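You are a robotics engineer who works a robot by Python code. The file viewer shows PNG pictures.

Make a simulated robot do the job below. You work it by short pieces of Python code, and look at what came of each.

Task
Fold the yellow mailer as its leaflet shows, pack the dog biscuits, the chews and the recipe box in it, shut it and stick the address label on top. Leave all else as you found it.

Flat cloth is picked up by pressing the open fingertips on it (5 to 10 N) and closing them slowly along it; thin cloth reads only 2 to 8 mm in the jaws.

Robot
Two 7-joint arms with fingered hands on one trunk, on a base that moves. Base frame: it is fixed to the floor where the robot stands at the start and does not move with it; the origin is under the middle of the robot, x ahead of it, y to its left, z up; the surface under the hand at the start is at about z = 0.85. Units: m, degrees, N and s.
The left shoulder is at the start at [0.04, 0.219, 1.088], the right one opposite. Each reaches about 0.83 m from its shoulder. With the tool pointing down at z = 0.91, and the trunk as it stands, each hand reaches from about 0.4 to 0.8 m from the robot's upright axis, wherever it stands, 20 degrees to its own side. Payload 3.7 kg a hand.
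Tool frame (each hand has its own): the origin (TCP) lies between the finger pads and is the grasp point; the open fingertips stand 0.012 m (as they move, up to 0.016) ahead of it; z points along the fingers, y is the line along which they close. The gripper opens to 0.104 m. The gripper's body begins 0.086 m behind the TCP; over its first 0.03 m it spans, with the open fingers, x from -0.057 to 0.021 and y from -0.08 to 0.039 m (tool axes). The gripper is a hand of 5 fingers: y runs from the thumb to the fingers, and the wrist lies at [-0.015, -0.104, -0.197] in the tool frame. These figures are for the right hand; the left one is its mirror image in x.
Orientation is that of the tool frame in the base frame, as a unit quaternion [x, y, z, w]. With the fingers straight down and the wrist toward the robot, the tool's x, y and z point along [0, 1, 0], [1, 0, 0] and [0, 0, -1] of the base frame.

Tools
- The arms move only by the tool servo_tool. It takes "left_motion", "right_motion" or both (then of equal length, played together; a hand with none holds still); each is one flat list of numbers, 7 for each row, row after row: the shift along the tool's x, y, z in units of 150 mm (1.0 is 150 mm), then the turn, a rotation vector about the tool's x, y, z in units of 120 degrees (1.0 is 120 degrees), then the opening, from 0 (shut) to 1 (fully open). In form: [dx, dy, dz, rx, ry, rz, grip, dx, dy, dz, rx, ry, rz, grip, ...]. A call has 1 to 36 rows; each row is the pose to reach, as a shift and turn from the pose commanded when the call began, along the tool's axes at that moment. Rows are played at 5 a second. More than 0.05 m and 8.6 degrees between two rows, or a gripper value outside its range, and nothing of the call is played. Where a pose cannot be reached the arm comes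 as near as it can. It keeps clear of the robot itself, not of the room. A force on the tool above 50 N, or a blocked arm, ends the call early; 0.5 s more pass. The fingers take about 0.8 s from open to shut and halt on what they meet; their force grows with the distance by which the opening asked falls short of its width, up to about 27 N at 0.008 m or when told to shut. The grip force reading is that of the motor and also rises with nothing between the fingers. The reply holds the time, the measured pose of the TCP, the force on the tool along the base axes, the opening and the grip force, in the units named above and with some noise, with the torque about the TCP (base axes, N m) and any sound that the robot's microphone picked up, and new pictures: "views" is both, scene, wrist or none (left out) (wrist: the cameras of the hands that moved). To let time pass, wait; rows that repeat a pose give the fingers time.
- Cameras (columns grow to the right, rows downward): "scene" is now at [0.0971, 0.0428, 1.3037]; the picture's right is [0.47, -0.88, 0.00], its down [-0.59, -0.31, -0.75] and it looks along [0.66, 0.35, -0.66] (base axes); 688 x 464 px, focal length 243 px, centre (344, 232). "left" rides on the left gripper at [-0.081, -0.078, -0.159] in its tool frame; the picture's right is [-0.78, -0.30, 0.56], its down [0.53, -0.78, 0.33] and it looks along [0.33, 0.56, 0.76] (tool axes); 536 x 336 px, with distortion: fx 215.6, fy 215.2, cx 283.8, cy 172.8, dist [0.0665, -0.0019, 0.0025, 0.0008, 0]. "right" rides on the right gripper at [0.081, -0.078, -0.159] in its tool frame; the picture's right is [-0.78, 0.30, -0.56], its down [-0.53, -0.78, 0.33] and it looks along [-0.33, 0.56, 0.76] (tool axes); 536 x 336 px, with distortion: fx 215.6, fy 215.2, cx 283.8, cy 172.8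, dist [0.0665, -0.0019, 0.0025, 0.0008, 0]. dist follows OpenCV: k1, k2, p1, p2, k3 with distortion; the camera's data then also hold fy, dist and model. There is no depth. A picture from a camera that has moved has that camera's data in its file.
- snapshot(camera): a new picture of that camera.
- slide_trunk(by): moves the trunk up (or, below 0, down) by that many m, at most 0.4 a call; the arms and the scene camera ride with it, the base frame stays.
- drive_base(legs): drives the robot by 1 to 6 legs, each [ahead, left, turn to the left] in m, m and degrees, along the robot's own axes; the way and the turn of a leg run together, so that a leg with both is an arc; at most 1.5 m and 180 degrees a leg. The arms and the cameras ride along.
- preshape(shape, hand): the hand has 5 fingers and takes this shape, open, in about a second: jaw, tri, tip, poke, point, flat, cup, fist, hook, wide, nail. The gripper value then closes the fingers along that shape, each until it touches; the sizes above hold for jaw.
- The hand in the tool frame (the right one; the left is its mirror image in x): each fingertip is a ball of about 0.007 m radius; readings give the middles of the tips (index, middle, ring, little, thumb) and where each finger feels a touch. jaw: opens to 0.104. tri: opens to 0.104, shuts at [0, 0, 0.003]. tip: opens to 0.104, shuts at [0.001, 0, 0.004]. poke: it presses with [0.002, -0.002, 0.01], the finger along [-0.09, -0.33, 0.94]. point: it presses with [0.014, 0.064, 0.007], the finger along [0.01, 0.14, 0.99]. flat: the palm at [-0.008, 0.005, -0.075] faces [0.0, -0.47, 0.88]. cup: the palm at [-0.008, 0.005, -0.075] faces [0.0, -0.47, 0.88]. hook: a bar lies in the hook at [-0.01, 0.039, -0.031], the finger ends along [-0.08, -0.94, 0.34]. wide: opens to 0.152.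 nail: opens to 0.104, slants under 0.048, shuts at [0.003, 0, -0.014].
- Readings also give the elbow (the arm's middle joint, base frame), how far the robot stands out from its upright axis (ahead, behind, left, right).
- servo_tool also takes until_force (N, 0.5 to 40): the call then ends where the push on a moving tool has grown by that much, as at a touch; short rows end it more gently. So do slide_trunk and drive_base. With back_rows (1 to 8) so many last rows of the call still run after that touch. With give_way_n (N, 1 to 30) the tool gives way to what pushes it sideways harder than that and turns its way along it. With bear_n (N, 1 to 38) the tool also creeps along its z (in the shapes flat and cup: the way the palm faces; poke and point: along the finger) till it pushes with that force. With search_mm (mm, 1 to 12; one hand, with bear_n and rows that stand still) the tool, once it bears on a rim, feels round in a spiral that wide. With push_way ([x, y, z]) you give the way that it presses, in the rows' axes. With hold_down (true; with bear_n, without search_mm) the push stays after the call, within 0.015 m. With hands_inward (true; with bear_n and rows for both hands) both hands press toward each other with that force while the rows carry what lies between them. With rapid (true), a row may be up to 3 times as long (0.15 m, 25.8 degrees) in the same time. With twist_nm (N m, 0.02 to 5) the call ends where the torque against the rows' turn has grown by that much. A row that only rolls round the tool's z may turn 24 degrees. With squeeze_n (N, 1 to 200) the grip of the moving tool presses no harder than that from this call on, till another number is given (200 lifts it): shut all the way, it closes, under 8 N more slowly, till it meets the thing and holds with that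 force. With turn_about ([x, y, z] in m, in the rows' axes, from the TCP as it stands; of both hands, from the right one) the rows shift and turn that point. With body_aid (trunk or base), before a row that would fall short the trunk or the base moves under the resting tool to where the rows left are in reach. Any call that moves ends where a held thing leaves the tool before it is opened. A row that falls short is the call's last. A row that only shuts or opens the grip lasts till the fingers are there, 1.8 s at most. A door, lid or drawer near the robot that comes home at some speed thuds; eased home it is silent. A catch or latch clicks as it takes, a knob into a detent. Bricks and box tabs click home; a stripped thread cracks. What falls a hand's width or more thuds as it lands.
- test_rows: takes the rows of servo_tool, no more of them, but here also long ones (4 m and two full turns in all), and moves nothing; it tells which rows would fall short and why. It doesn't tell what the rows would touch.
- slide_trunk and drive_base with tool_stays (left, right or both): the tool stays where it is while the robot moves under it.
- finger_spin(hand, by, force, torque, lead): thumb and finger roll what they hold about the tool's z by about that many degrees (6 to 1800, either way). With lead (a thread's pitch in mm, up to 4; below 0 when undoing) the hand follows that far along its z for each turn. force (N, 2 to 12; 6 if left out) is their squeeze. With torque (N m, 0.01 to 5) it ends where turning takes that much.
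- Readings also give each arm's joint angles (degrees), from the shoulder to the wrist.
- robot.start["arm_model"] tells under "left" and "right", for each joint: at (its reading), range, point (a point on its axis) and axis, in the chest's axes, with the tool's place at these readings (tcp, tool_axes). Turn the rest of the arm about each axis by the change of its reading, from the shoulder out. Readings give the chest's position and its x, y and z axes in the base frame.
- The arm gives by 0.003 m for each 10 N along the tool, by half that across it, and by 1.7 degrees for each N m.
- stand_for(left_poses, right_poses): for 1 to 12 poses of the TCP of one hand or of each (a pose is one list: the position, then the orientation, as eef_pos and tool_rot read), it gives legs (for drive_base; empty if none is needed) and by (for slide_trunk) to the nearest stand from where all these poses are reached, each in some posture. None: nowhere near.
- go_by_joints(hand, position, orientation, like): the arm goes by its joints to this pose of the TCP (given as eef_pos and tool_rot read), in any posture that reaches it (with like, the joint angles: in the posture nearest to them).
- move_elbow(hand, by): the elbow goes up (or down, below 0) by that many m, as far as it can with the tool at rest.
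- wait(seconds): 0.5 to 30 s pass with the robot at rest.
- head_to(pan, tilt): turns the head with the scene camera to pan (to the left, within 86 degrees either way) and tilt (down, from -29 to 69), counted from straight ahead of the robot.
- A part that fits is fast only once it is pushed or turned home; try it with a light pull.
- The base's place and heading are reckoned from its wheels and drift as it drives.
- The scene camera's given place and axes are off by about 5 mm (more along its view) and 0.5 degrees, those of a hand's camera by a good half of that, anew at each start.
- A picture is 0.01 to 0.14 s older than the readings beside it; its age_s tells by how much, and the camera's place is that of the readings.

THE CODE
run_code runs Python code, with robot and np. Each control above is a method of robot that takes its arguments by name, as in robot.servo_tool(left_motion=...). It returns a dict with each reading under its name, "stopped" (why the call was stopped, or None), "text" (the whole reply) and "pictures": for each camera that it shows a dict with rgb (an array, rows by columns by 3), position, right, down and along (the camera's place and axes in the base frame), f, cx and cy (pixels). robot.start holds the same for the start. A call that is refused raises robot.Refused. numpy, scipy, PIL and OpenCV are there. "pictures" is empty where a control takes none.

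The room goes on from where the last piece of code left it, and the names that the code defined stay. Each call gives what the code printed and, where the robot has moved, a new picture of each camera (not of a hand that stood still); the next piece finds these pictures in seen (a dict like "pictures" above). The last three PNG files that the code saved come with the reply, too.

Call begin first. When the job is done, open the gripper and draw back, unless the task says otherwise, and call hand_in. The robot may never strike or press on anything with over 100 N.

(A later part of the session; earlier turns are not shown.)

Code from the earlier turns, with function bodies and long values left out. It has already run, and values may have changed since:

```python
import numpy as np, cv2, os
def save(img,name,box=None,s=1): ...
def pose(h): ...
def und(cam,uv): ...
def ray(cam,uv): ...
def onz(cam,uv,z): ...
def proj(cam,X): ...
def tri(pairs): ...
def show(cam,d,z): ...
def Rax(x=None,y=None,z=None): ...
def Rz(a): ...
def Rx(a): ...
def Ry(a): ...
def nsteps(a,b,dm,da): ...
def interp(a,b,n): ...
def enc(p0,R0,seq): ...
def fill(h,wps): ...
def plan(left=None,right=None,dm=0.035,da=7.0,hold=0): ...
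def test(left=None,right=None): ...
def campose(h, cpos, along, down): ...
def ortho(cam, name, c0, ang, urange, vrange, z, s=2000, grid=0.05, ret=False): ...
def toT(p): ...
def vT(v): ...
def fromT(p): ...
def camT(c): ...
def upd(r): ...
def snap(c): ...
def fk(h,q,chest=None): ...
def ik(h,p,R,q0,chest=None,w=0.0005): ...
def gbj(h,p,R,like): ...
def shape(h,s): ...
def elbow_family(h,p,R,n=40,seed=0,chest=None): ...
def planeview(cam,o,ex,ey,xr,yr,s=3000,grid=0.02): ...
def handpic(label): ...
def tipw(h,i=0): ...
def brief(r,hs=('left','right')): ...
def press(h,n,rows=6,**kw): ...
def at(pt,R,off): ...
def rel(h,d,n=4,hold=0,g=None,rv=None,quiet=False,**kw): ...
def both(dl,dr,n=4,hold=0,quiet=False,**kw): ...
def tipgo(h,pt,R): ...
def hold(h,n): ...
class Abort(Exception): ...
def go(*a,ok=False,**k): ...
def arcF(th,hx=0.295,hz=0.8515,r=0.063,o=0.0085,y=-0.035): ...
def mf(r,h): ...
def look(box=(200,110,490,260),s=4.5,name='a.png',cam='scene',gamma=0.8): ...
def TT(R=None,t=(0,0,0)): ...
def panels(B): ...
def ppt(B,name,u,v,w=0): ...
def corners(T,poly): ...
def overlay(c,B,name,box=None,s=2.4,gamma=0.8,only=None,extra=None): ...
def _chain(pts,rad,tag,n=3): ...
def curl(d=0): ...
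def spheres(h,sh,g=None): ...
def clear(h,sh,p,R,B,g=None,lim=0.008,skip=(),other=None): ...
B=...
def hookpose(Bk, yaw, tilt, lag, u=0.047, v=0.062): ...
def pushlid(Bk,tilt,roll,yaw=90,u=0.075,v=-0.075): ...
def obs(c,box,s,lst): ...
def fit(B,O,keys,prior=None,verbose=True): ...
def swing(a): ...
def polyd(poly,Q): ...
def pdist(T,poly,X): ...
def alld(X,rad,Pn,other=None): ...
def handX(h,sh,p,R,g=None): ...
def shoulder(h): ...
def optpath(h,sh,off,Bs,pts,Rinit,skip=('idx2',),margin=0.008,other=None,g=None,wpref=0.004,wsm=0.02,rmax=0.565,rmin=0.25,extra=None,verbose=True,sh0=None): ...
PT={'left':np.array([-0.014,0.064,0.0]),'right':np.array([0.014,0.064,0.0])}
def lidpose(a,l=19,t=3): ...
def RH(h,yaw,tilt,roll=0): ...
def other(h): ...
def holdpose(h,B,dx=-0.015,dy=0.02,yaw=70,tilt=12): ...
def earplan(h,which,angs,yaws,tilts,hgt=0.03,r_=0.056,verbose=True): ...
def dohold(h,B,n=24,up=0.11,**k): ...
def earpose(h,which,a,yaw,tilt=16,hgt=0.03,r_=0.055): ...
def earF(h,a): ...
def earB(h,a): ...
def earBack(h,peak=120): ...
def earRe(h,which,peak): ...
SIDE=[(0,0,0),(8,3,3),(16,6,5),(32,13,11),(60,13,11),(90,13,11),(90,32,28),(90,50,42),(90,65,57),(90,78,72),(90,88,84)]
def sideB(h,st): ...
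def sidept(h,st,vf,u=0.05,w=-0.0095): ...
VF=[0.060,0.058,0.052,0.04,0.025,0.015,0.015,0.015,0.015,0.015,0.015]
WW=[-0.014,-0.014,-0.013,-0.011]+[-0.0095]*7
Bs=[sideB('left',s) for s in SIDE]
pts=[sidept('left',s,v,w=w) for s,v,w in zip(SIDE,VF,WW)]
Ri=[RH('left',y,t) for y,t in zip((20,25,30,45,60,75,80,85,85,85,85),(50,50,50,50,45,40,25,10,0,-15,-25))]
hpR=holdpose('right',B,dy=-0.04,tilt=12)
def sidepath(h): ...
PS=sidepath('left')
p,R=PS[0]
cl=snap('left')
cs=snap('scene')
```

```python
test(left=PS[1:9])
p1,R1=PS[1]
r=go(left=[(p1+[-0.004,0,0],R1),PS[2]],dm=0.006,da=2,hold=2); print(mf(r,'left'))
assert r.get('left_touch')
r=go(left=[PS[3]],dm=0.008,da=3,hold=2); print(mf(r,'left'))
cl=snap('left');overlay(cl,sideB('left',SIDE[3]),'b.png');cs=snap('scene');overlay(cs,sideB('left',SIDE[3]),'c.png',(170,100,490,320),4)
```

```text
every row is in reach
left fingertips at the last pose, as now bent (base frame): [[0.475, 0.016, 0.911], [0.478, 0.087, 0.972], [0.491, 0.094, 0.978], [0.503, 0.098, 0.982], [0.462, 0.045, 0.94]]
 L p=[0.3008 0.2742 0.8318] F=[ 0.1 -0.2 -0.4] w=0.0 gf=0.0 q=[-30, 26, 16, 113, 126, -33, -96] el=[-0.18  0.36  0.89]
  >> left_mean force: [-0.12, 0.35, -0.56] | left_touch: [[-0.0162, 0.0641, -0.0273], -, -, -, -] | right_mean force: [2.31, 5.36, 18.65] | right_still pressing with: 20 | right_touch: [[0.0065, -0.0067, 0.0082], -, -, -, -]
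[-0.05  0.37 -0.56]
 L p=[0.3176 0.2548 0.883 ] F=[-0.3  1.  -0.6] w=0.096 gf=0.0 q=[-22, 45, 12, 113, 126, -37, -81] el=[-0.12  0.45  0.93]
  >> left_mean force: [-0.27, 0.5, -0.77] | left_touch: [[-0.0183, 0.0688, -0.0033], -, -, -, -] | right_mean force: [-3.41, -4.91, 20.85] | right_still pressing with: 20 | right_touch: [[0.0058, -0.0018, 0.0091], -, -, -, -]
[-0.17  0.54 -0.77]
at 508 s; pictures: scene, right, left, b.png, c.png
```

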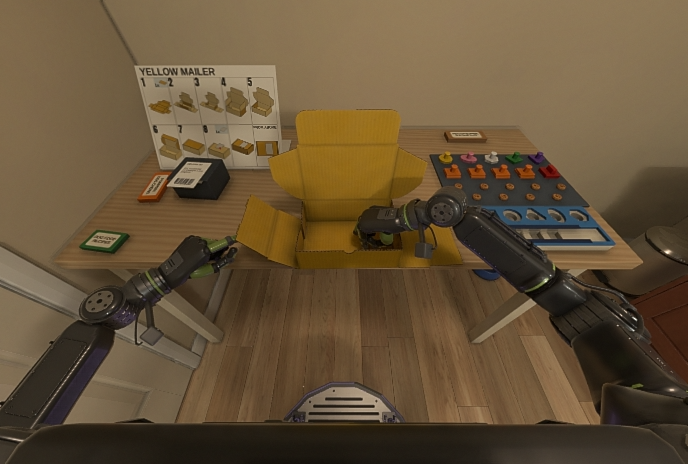

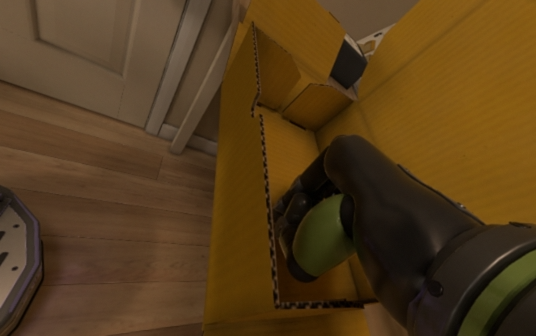

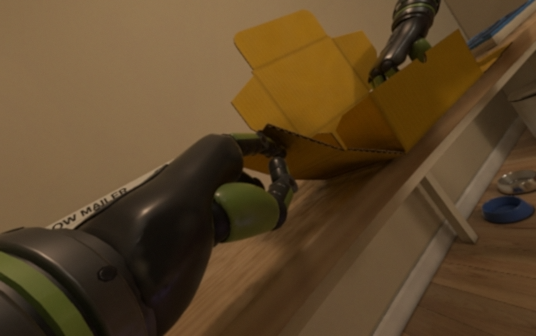

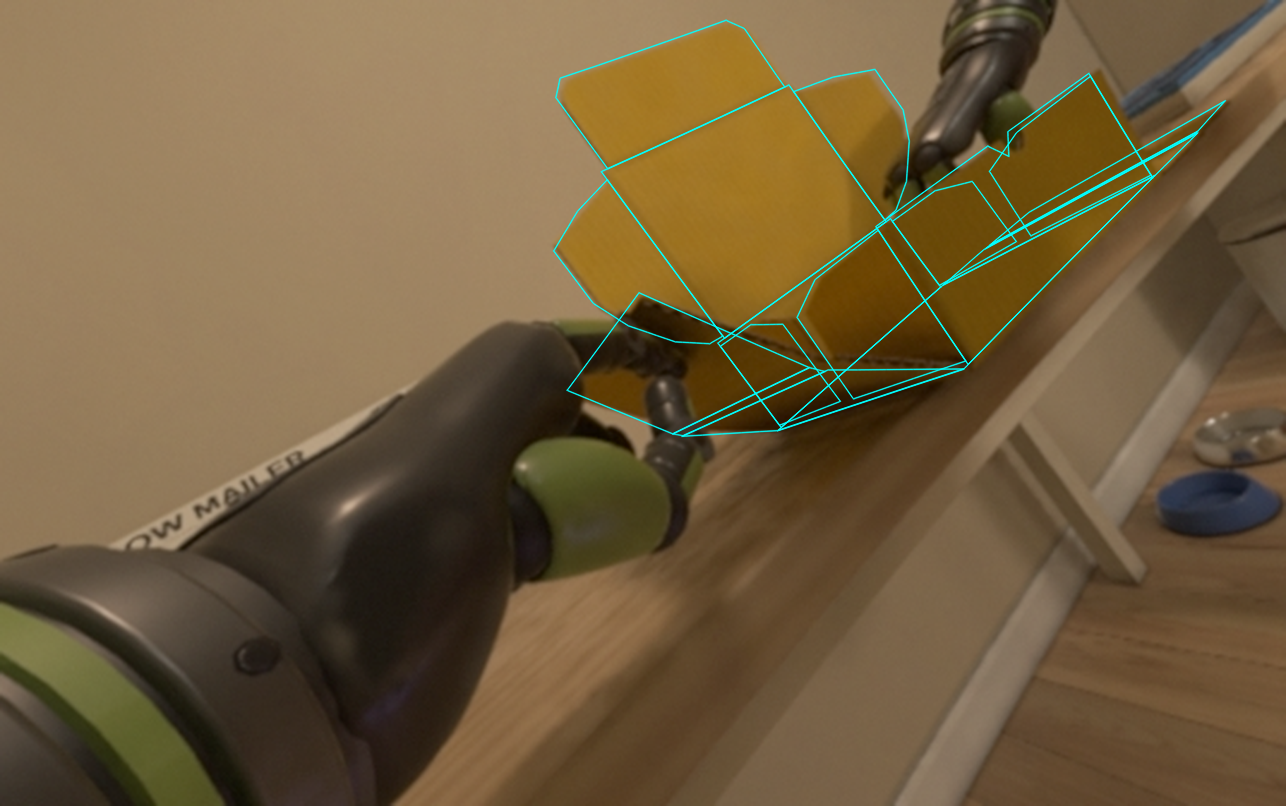

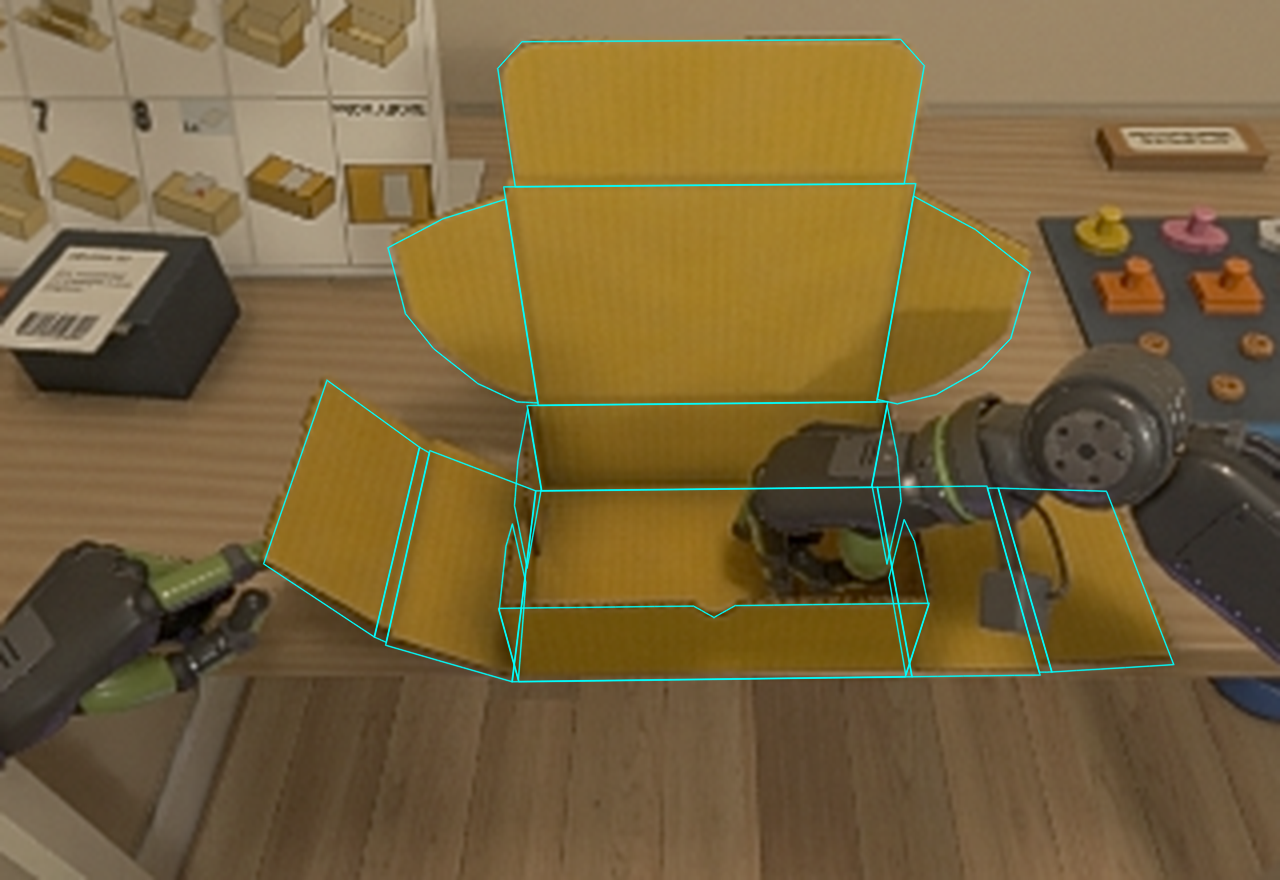

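```python
SIDE[4]=(62,7,6);SIDE[5]=(88,7,6)
PS=sidepath('left')
r=go(left=[PS[4]],dm=0.008,da=3,hold=2); print(mf(r,'left'))
cs=snap('scene');overlay(cs,sideB('left',SIDE[4]),'a.png',(220,100,490,290),4.5)
assert np.linalg.norm(mf(r,'left'))<3
r=go(left=[PS[5]],dm=0.008,da=3,hold=2); print(mf(r,'left'))
cl=snap('left');overlay(cl,sideB('left',SIDE[5]),'b.png');cr=snap('right');overlay(cr,sideB('left',SIDE[5]),'c.png')
```

```text
L p=[0.3433 0.2198 0.9283] F=[0.8 0.9 0.1] w=0.096 gf=0.1 q=[3, 58, -6, 109, 125, -46, -67] el=[-0.02  0.49  0.97]
  >> left_mean force: [0.31, 1.08, -0.53] | left_touch: [[-0.018, 0.0698, 0.0054], -, -, -, -] | right_mean force: [-4.02, -8.41, 21.43] | right_still pressing with: 20 | right_touch: [[0.0047, 0.0056, 0.0109], -, -, -, -]
[ 0.51  1.   -0.53]
 L p=[0.3644 0.1712 0.9506] F=[-0.2  0.2  0.4] w=0.0 gf=0.0 q=[32, 54, -26, 103, 114, -59, -54] el=[0.06 0.47 0.99]
  >> left_mean force: [-0.29, 0.82, 0.03] | left_touch: [[-0.0181, 0.0675, 0.0044], -, -, -, -] | right_mean force: [0.86, 3.02, 19.95] | right_still pressing with: 20 | right_touch: [[0.0043, 0.0091, 0.0114], -, -, -, -]
[-0.13  0.86  0.03]
at 514 s; pictures: scene, right, left, a.png, b.png, c.png
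```

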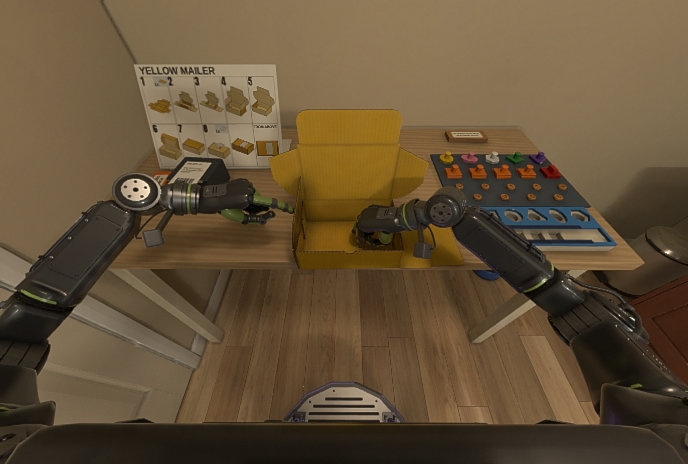

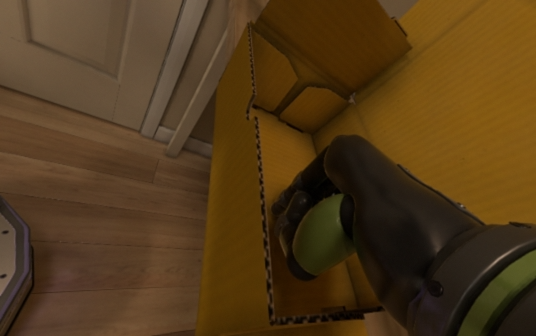

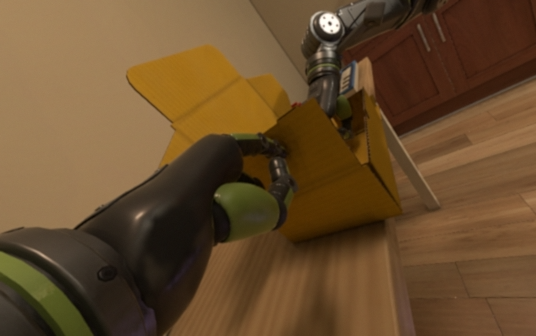

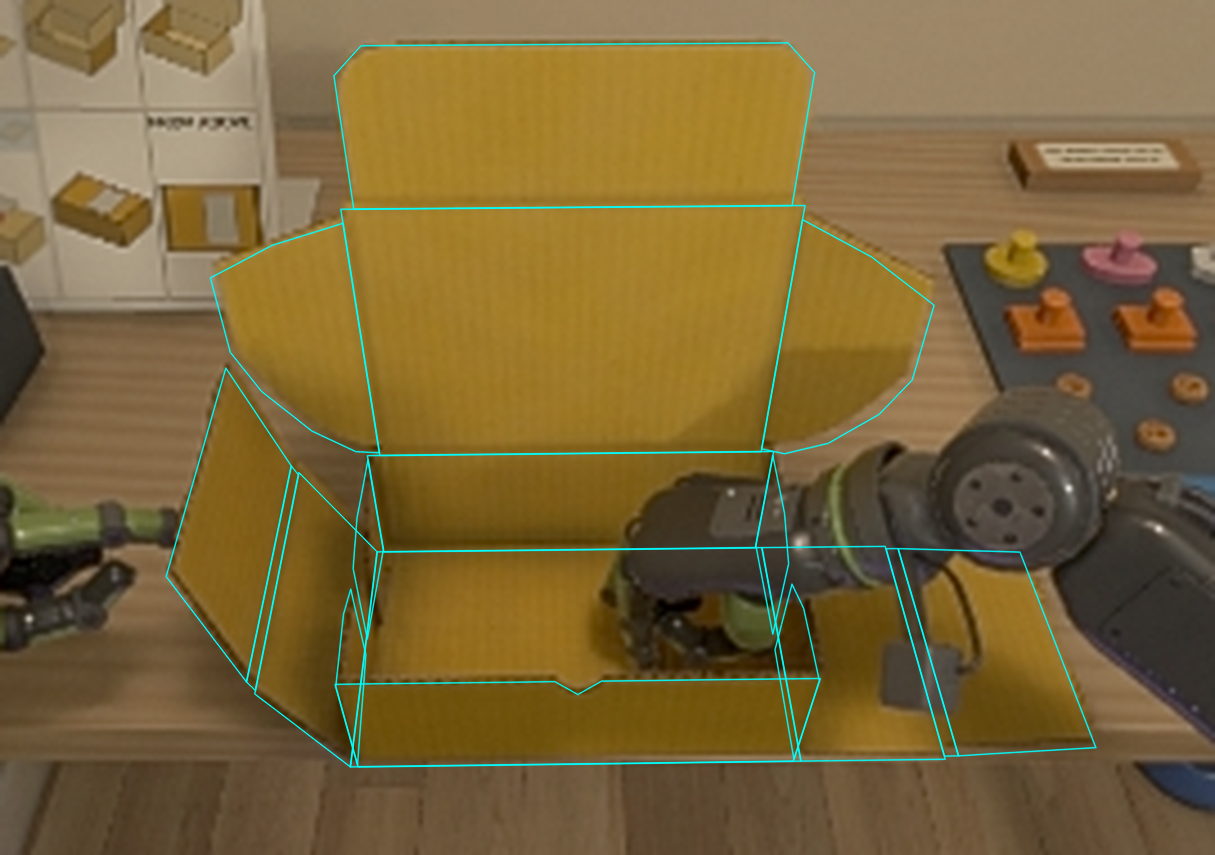

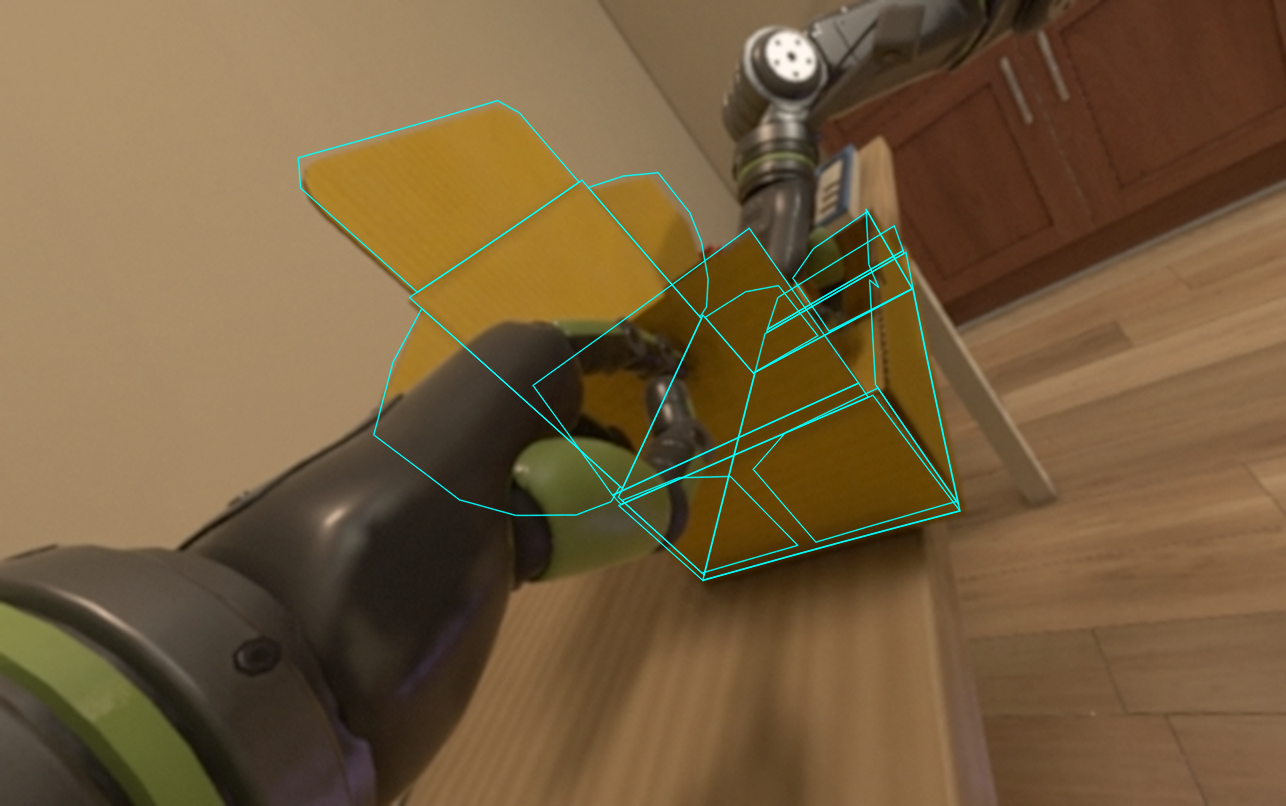

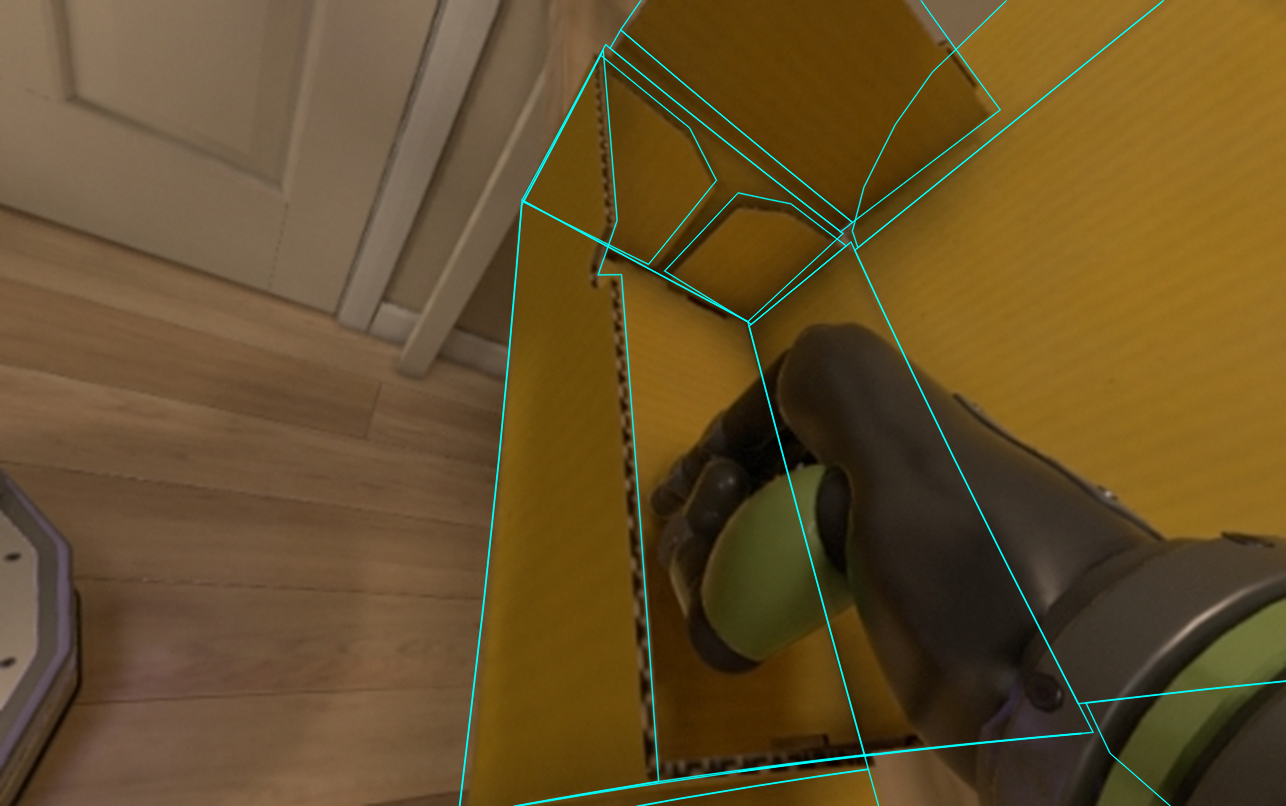

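```python
def sidepose(h,tot,side=90,u=0.05):
    st=(side,tot*0.53,tot*0.47); y=np.interp(tot,[13,60,120],[75,80,84]); t=np.interp(tot,[13,60,92,122],[32,20,8,-3])
    R=Rz(B['yaw'])*RH(h,y,t); return at(sidept(h,st,0.015,u=u),R,PT[h]),R
prev=13
for tot in (35,60,92):
    r=go(left=[sidepose('left',a) for a in np.linspace(prev,tot,4)[1:]],dm=0.006,da=3,hold=3,quiet=True); prev=tot
    print(tot,mf(r,'left'),r.get('left_touch'),r['text'].count('heard'))
    assert np.linalg.norm(mf(r,'left'))<7
st=(90,49,43)
cl=snap('left');overlay(cl,sideB('left',st),'b.png');cr=snap('right');overlay(cr,sideB('left',st),'c.png');cs=snap('scene');overlay(cs,sideB('left',st),'a.png',(220,100,490,290),4.5)
```

```text
35 [-0.11  1.62  1.18] [[-0.0183, 0.0684, 0.0051], None, None, None, None] 0
60 [-0.15  1.4   1.7 ] [[-0.0181, 0.0681, 0.005], None, None, None, None] 0
92 [0.16 0.04 2.5 ] [[-0.0139, 0.0622, 0.0049], None, None, None, None] 0
at 520 s; pictures: scene, right, left, b.png, c.png, a.png
```

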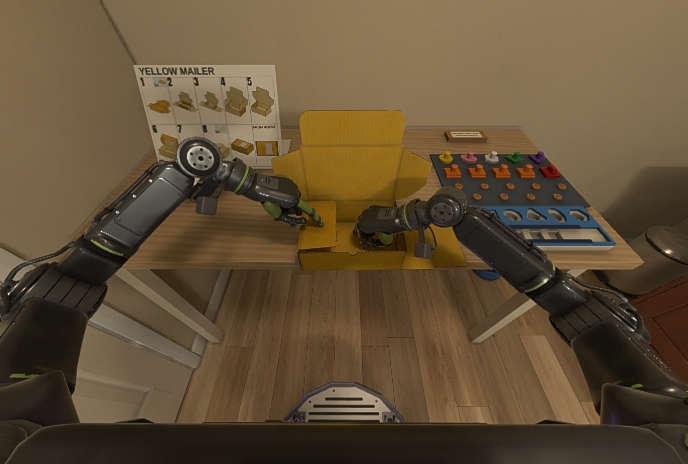

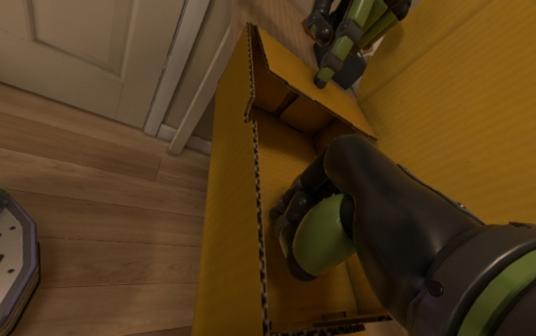

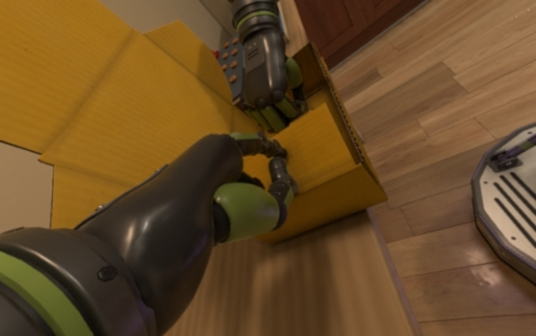

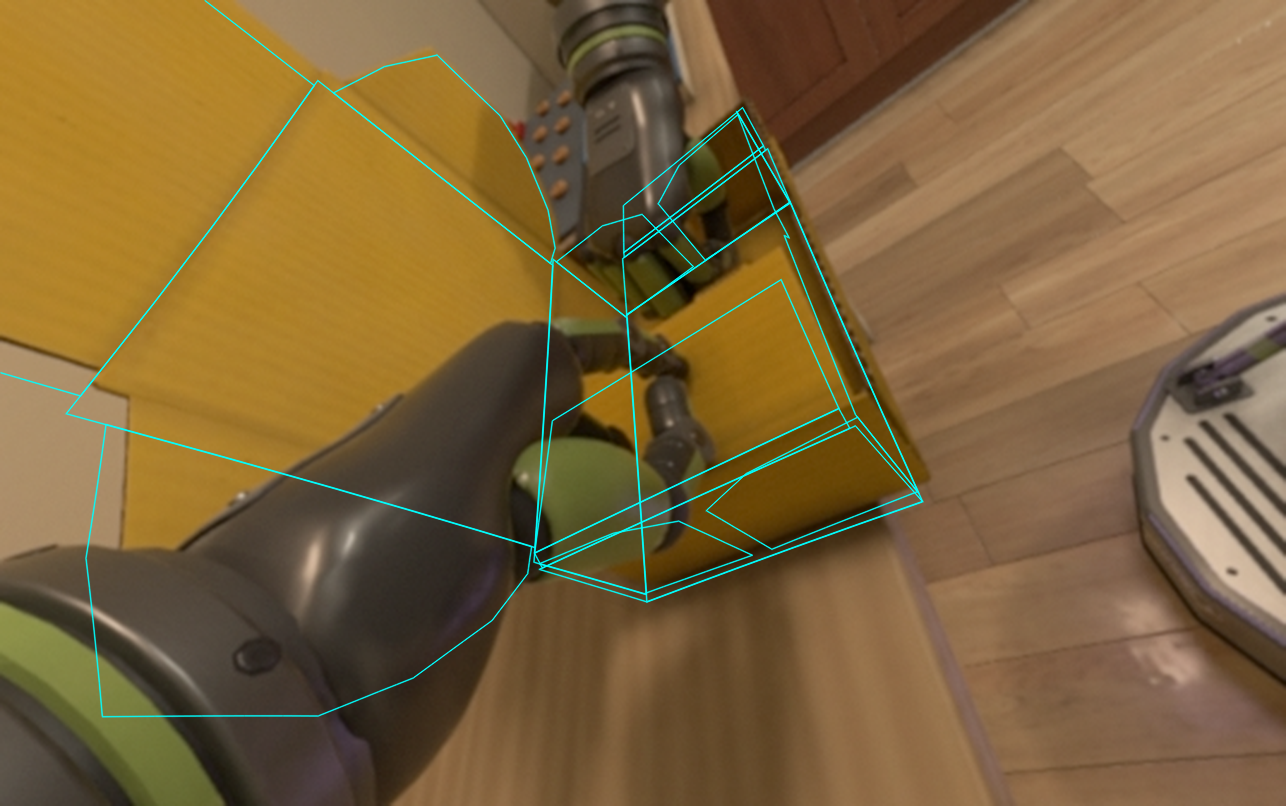

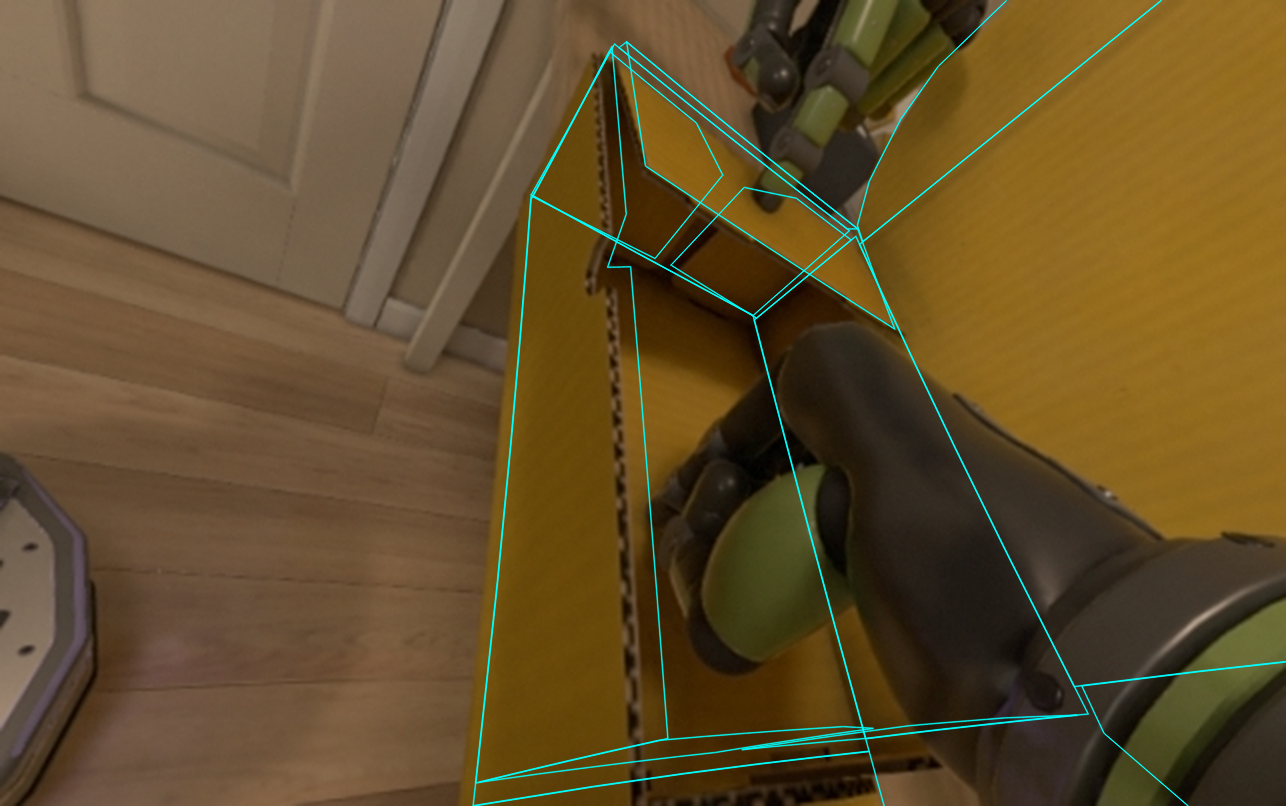

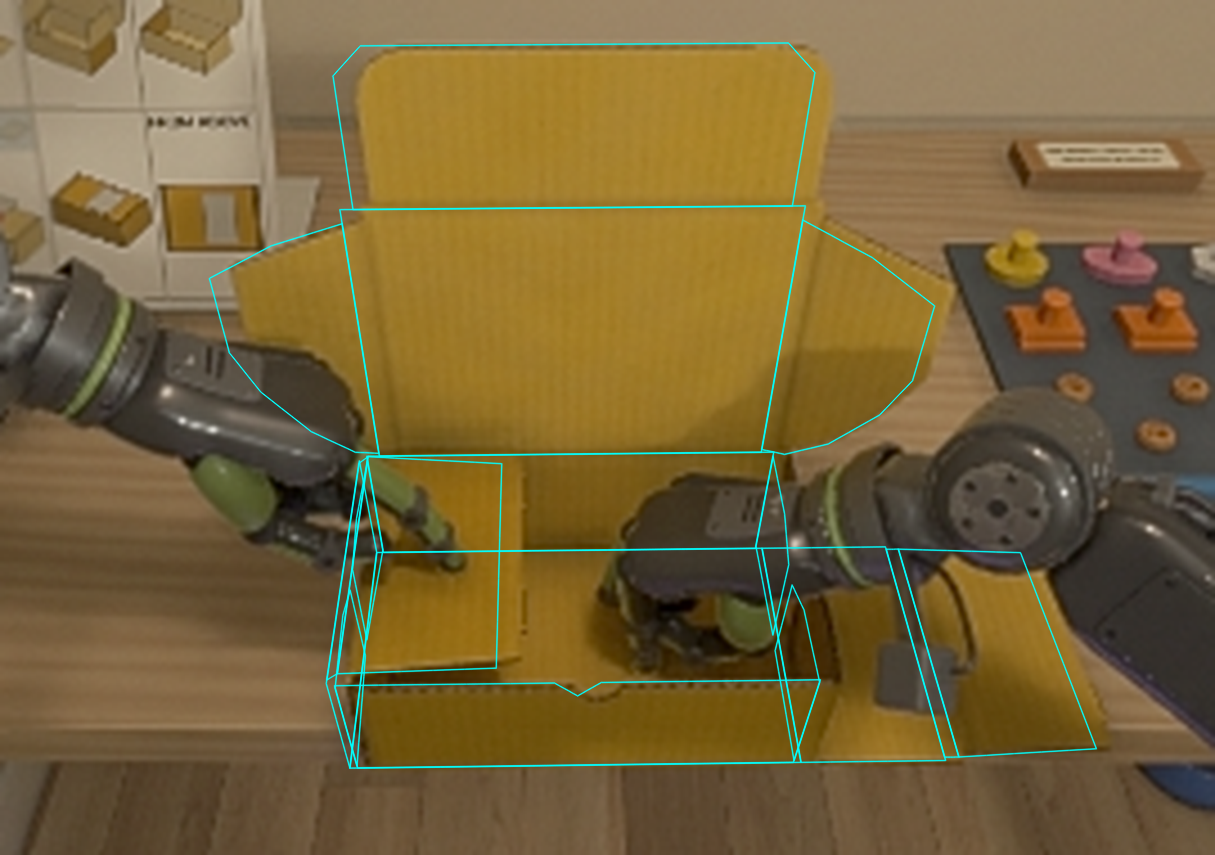

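```python
B.update(y=-0.016,x=0.380,yaw=0.7)
def sidepose(h,tot,side=90,u=0.05):
    st=(side,tot*0.53,tot*0.47); y=np.interp(tot,[13,60,120],[75,80,84]); t=np.interp(tot,[13,60,92,122,150],[32,20,8,-8,-28])
    R=Rz(B['yaw'])*RH(h,y,t); return at(sidept(h,st,0.015,u=u),R,PT[h]),R
for tot in (110,122,135):
    print(tot,clear('left','point',*sidepose('left',tot),sideB('left',(90,tot*.53,tot*.47)),lim=0.005,other=('right','poke',*pose('right'))))
prev=92
for tot in (110,130):
    r=go(left=[sidepose('left',a) for a in np.linspace(prev,tot,4)[1:]],dm=0.005,da=3,hold=3,quiet=True); prev=tot
    print(tot,mf(r,'left'),r.get('left_touch'),r['text'].count('heard'),r['left_joint angles'])
    assert np.linalg.norm(mf(r,'left'))<7
st=(90,69,61)
cl=snap('left');overlay(cl,sideB('left',st),'b.png');cr=snap('right');overlay(cr,sideB('left',st),'c.png');cs=snap('scene');overlay(cs,sideB('left',st),'a.png',(220,100,490,290),4.5)
```

```text
110 {'idx2-iL': 1}
122 {'idx2-iL': 1}
135 {'idx2-iL': 1}
110 [-0.58  0.86  1.77] [[-0.0146, 0.062, 0.0055], None, None, None, None] 0 [59.8, 38.5, -50.8, 99.7, 87.7, -81.2, -31.5]
130 [-0.99 -0.8   2.04] [[-0.013, 0.0607, 0.0068], None, None, None, None] 0 [66.1, 33.6, -56.8, 96.3, 82.9, -90.0, -27.8]
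at 524 s; pictures: scene, left, b.png, c.png, a.png
```

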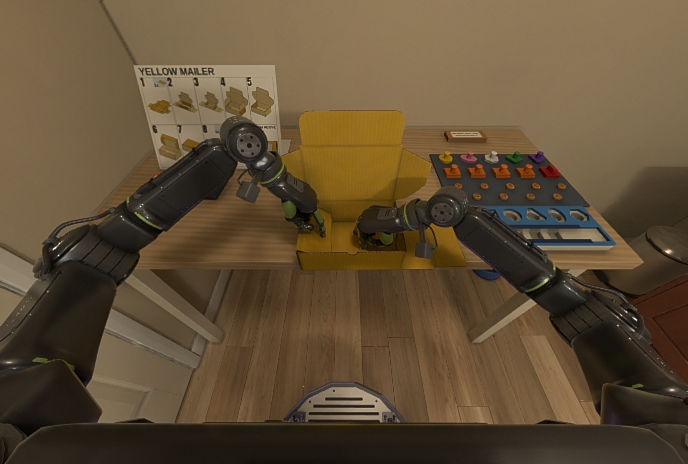

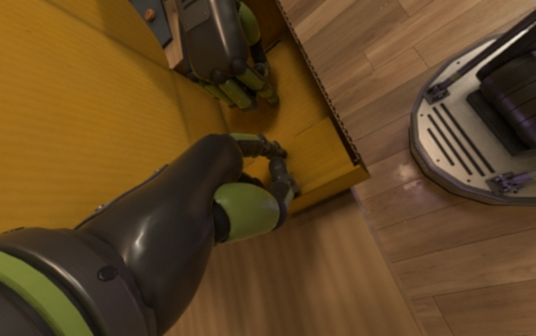

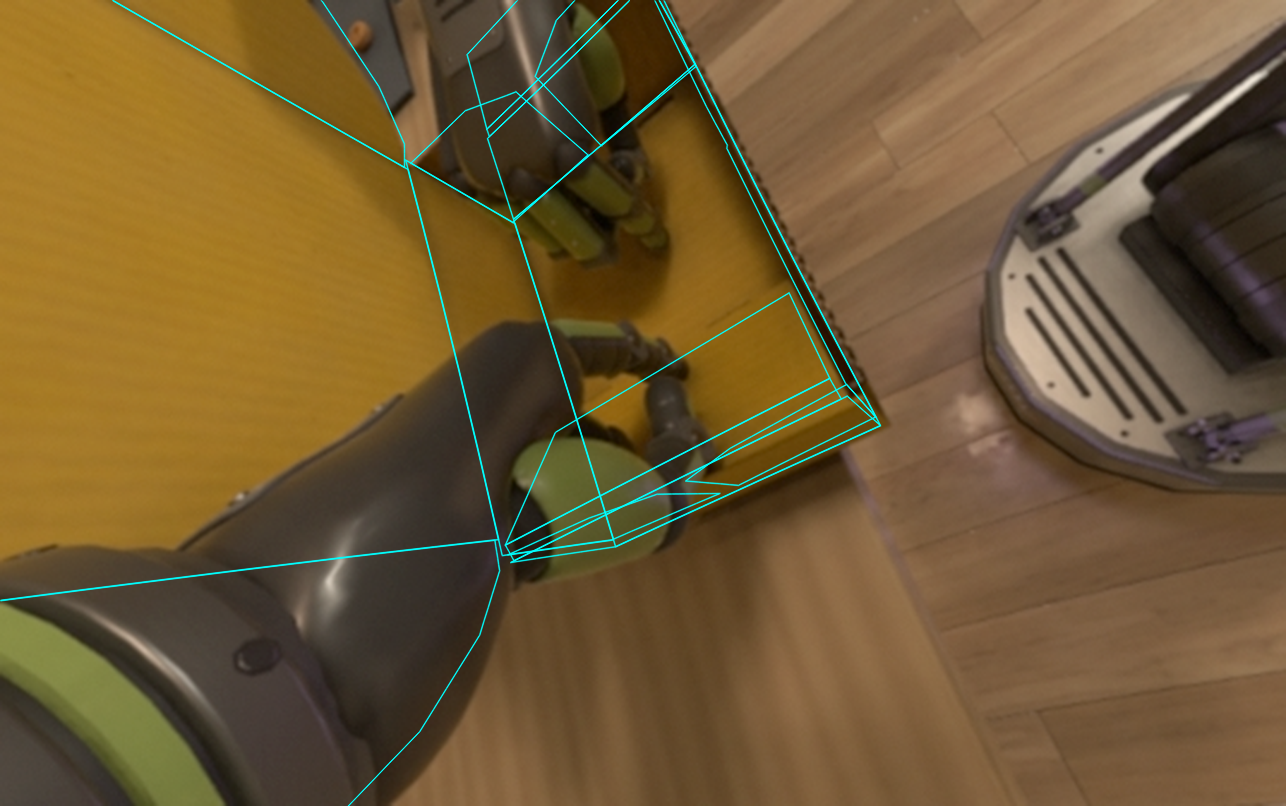

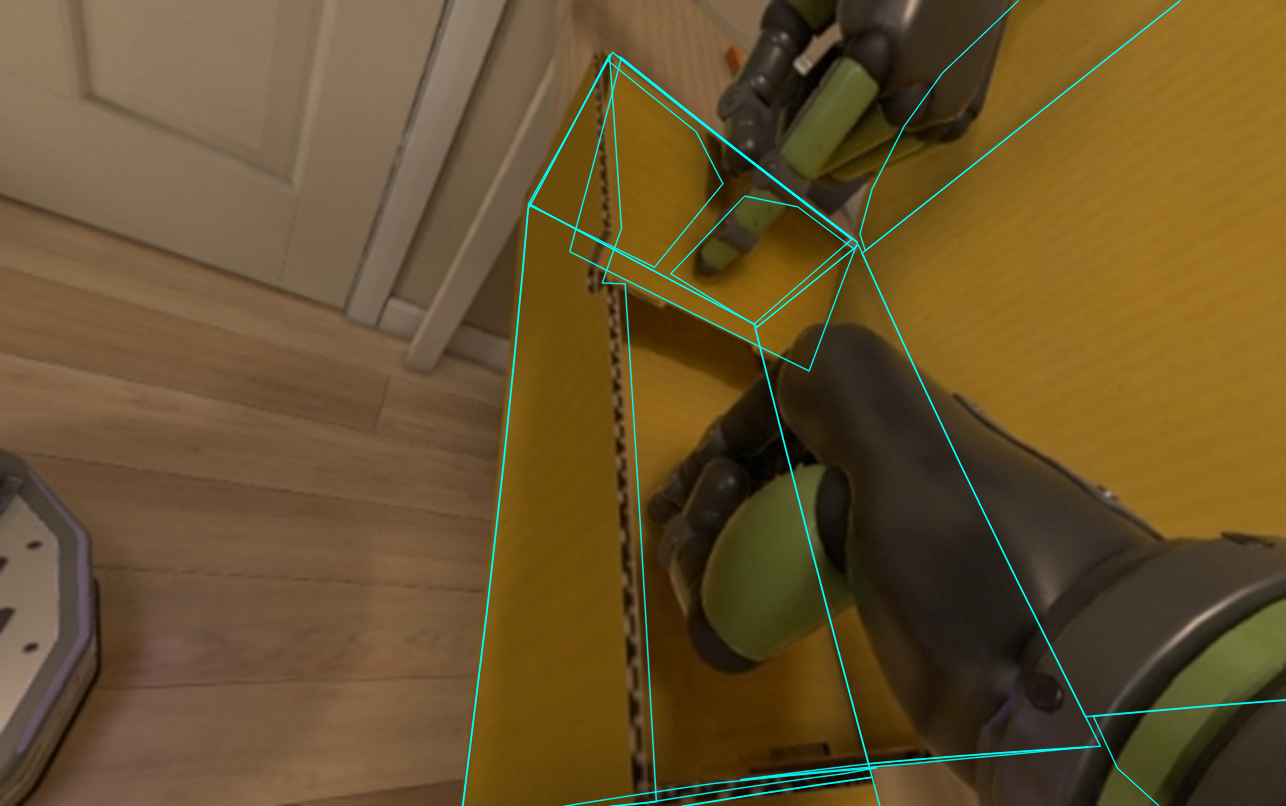

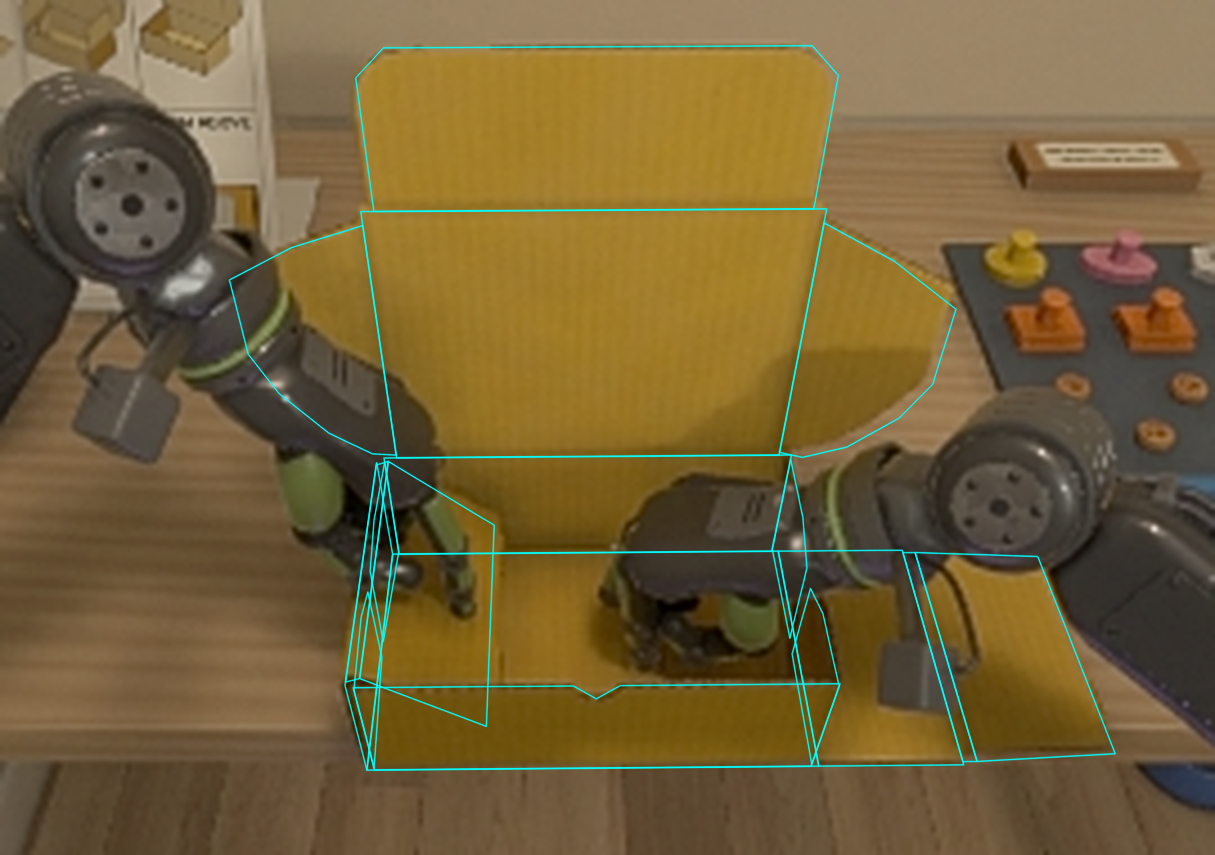

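```python
import inspect
print(B)
for h in ('left','right'):
    p,R=pose(h); print(h,p.round(3)); print(R.round(2))
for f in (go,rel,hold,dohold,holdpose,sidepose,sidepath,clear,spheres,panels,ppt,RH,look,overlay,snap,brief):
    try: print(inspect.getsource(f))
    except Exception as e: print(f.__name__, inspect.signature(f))
c=snap('scene'); 
look((220,100,490,290),4.5,'a.png')
```

```text
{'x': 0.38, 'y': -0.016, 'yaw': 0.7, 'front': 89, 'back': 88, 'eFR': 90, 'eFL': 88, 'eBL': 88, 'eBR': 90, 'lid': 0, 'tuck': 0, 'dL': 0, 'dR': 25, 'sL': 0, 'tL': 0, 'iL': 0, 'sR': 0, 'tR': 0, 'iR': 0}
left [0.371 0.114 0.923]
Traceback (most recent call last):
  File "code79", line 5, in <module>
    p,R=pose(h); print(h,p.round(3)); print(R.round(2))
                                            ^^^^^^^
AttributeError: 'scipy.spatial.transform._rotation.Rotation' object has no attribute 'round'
at 524 s; pictures: none, as the robot has not moved
```

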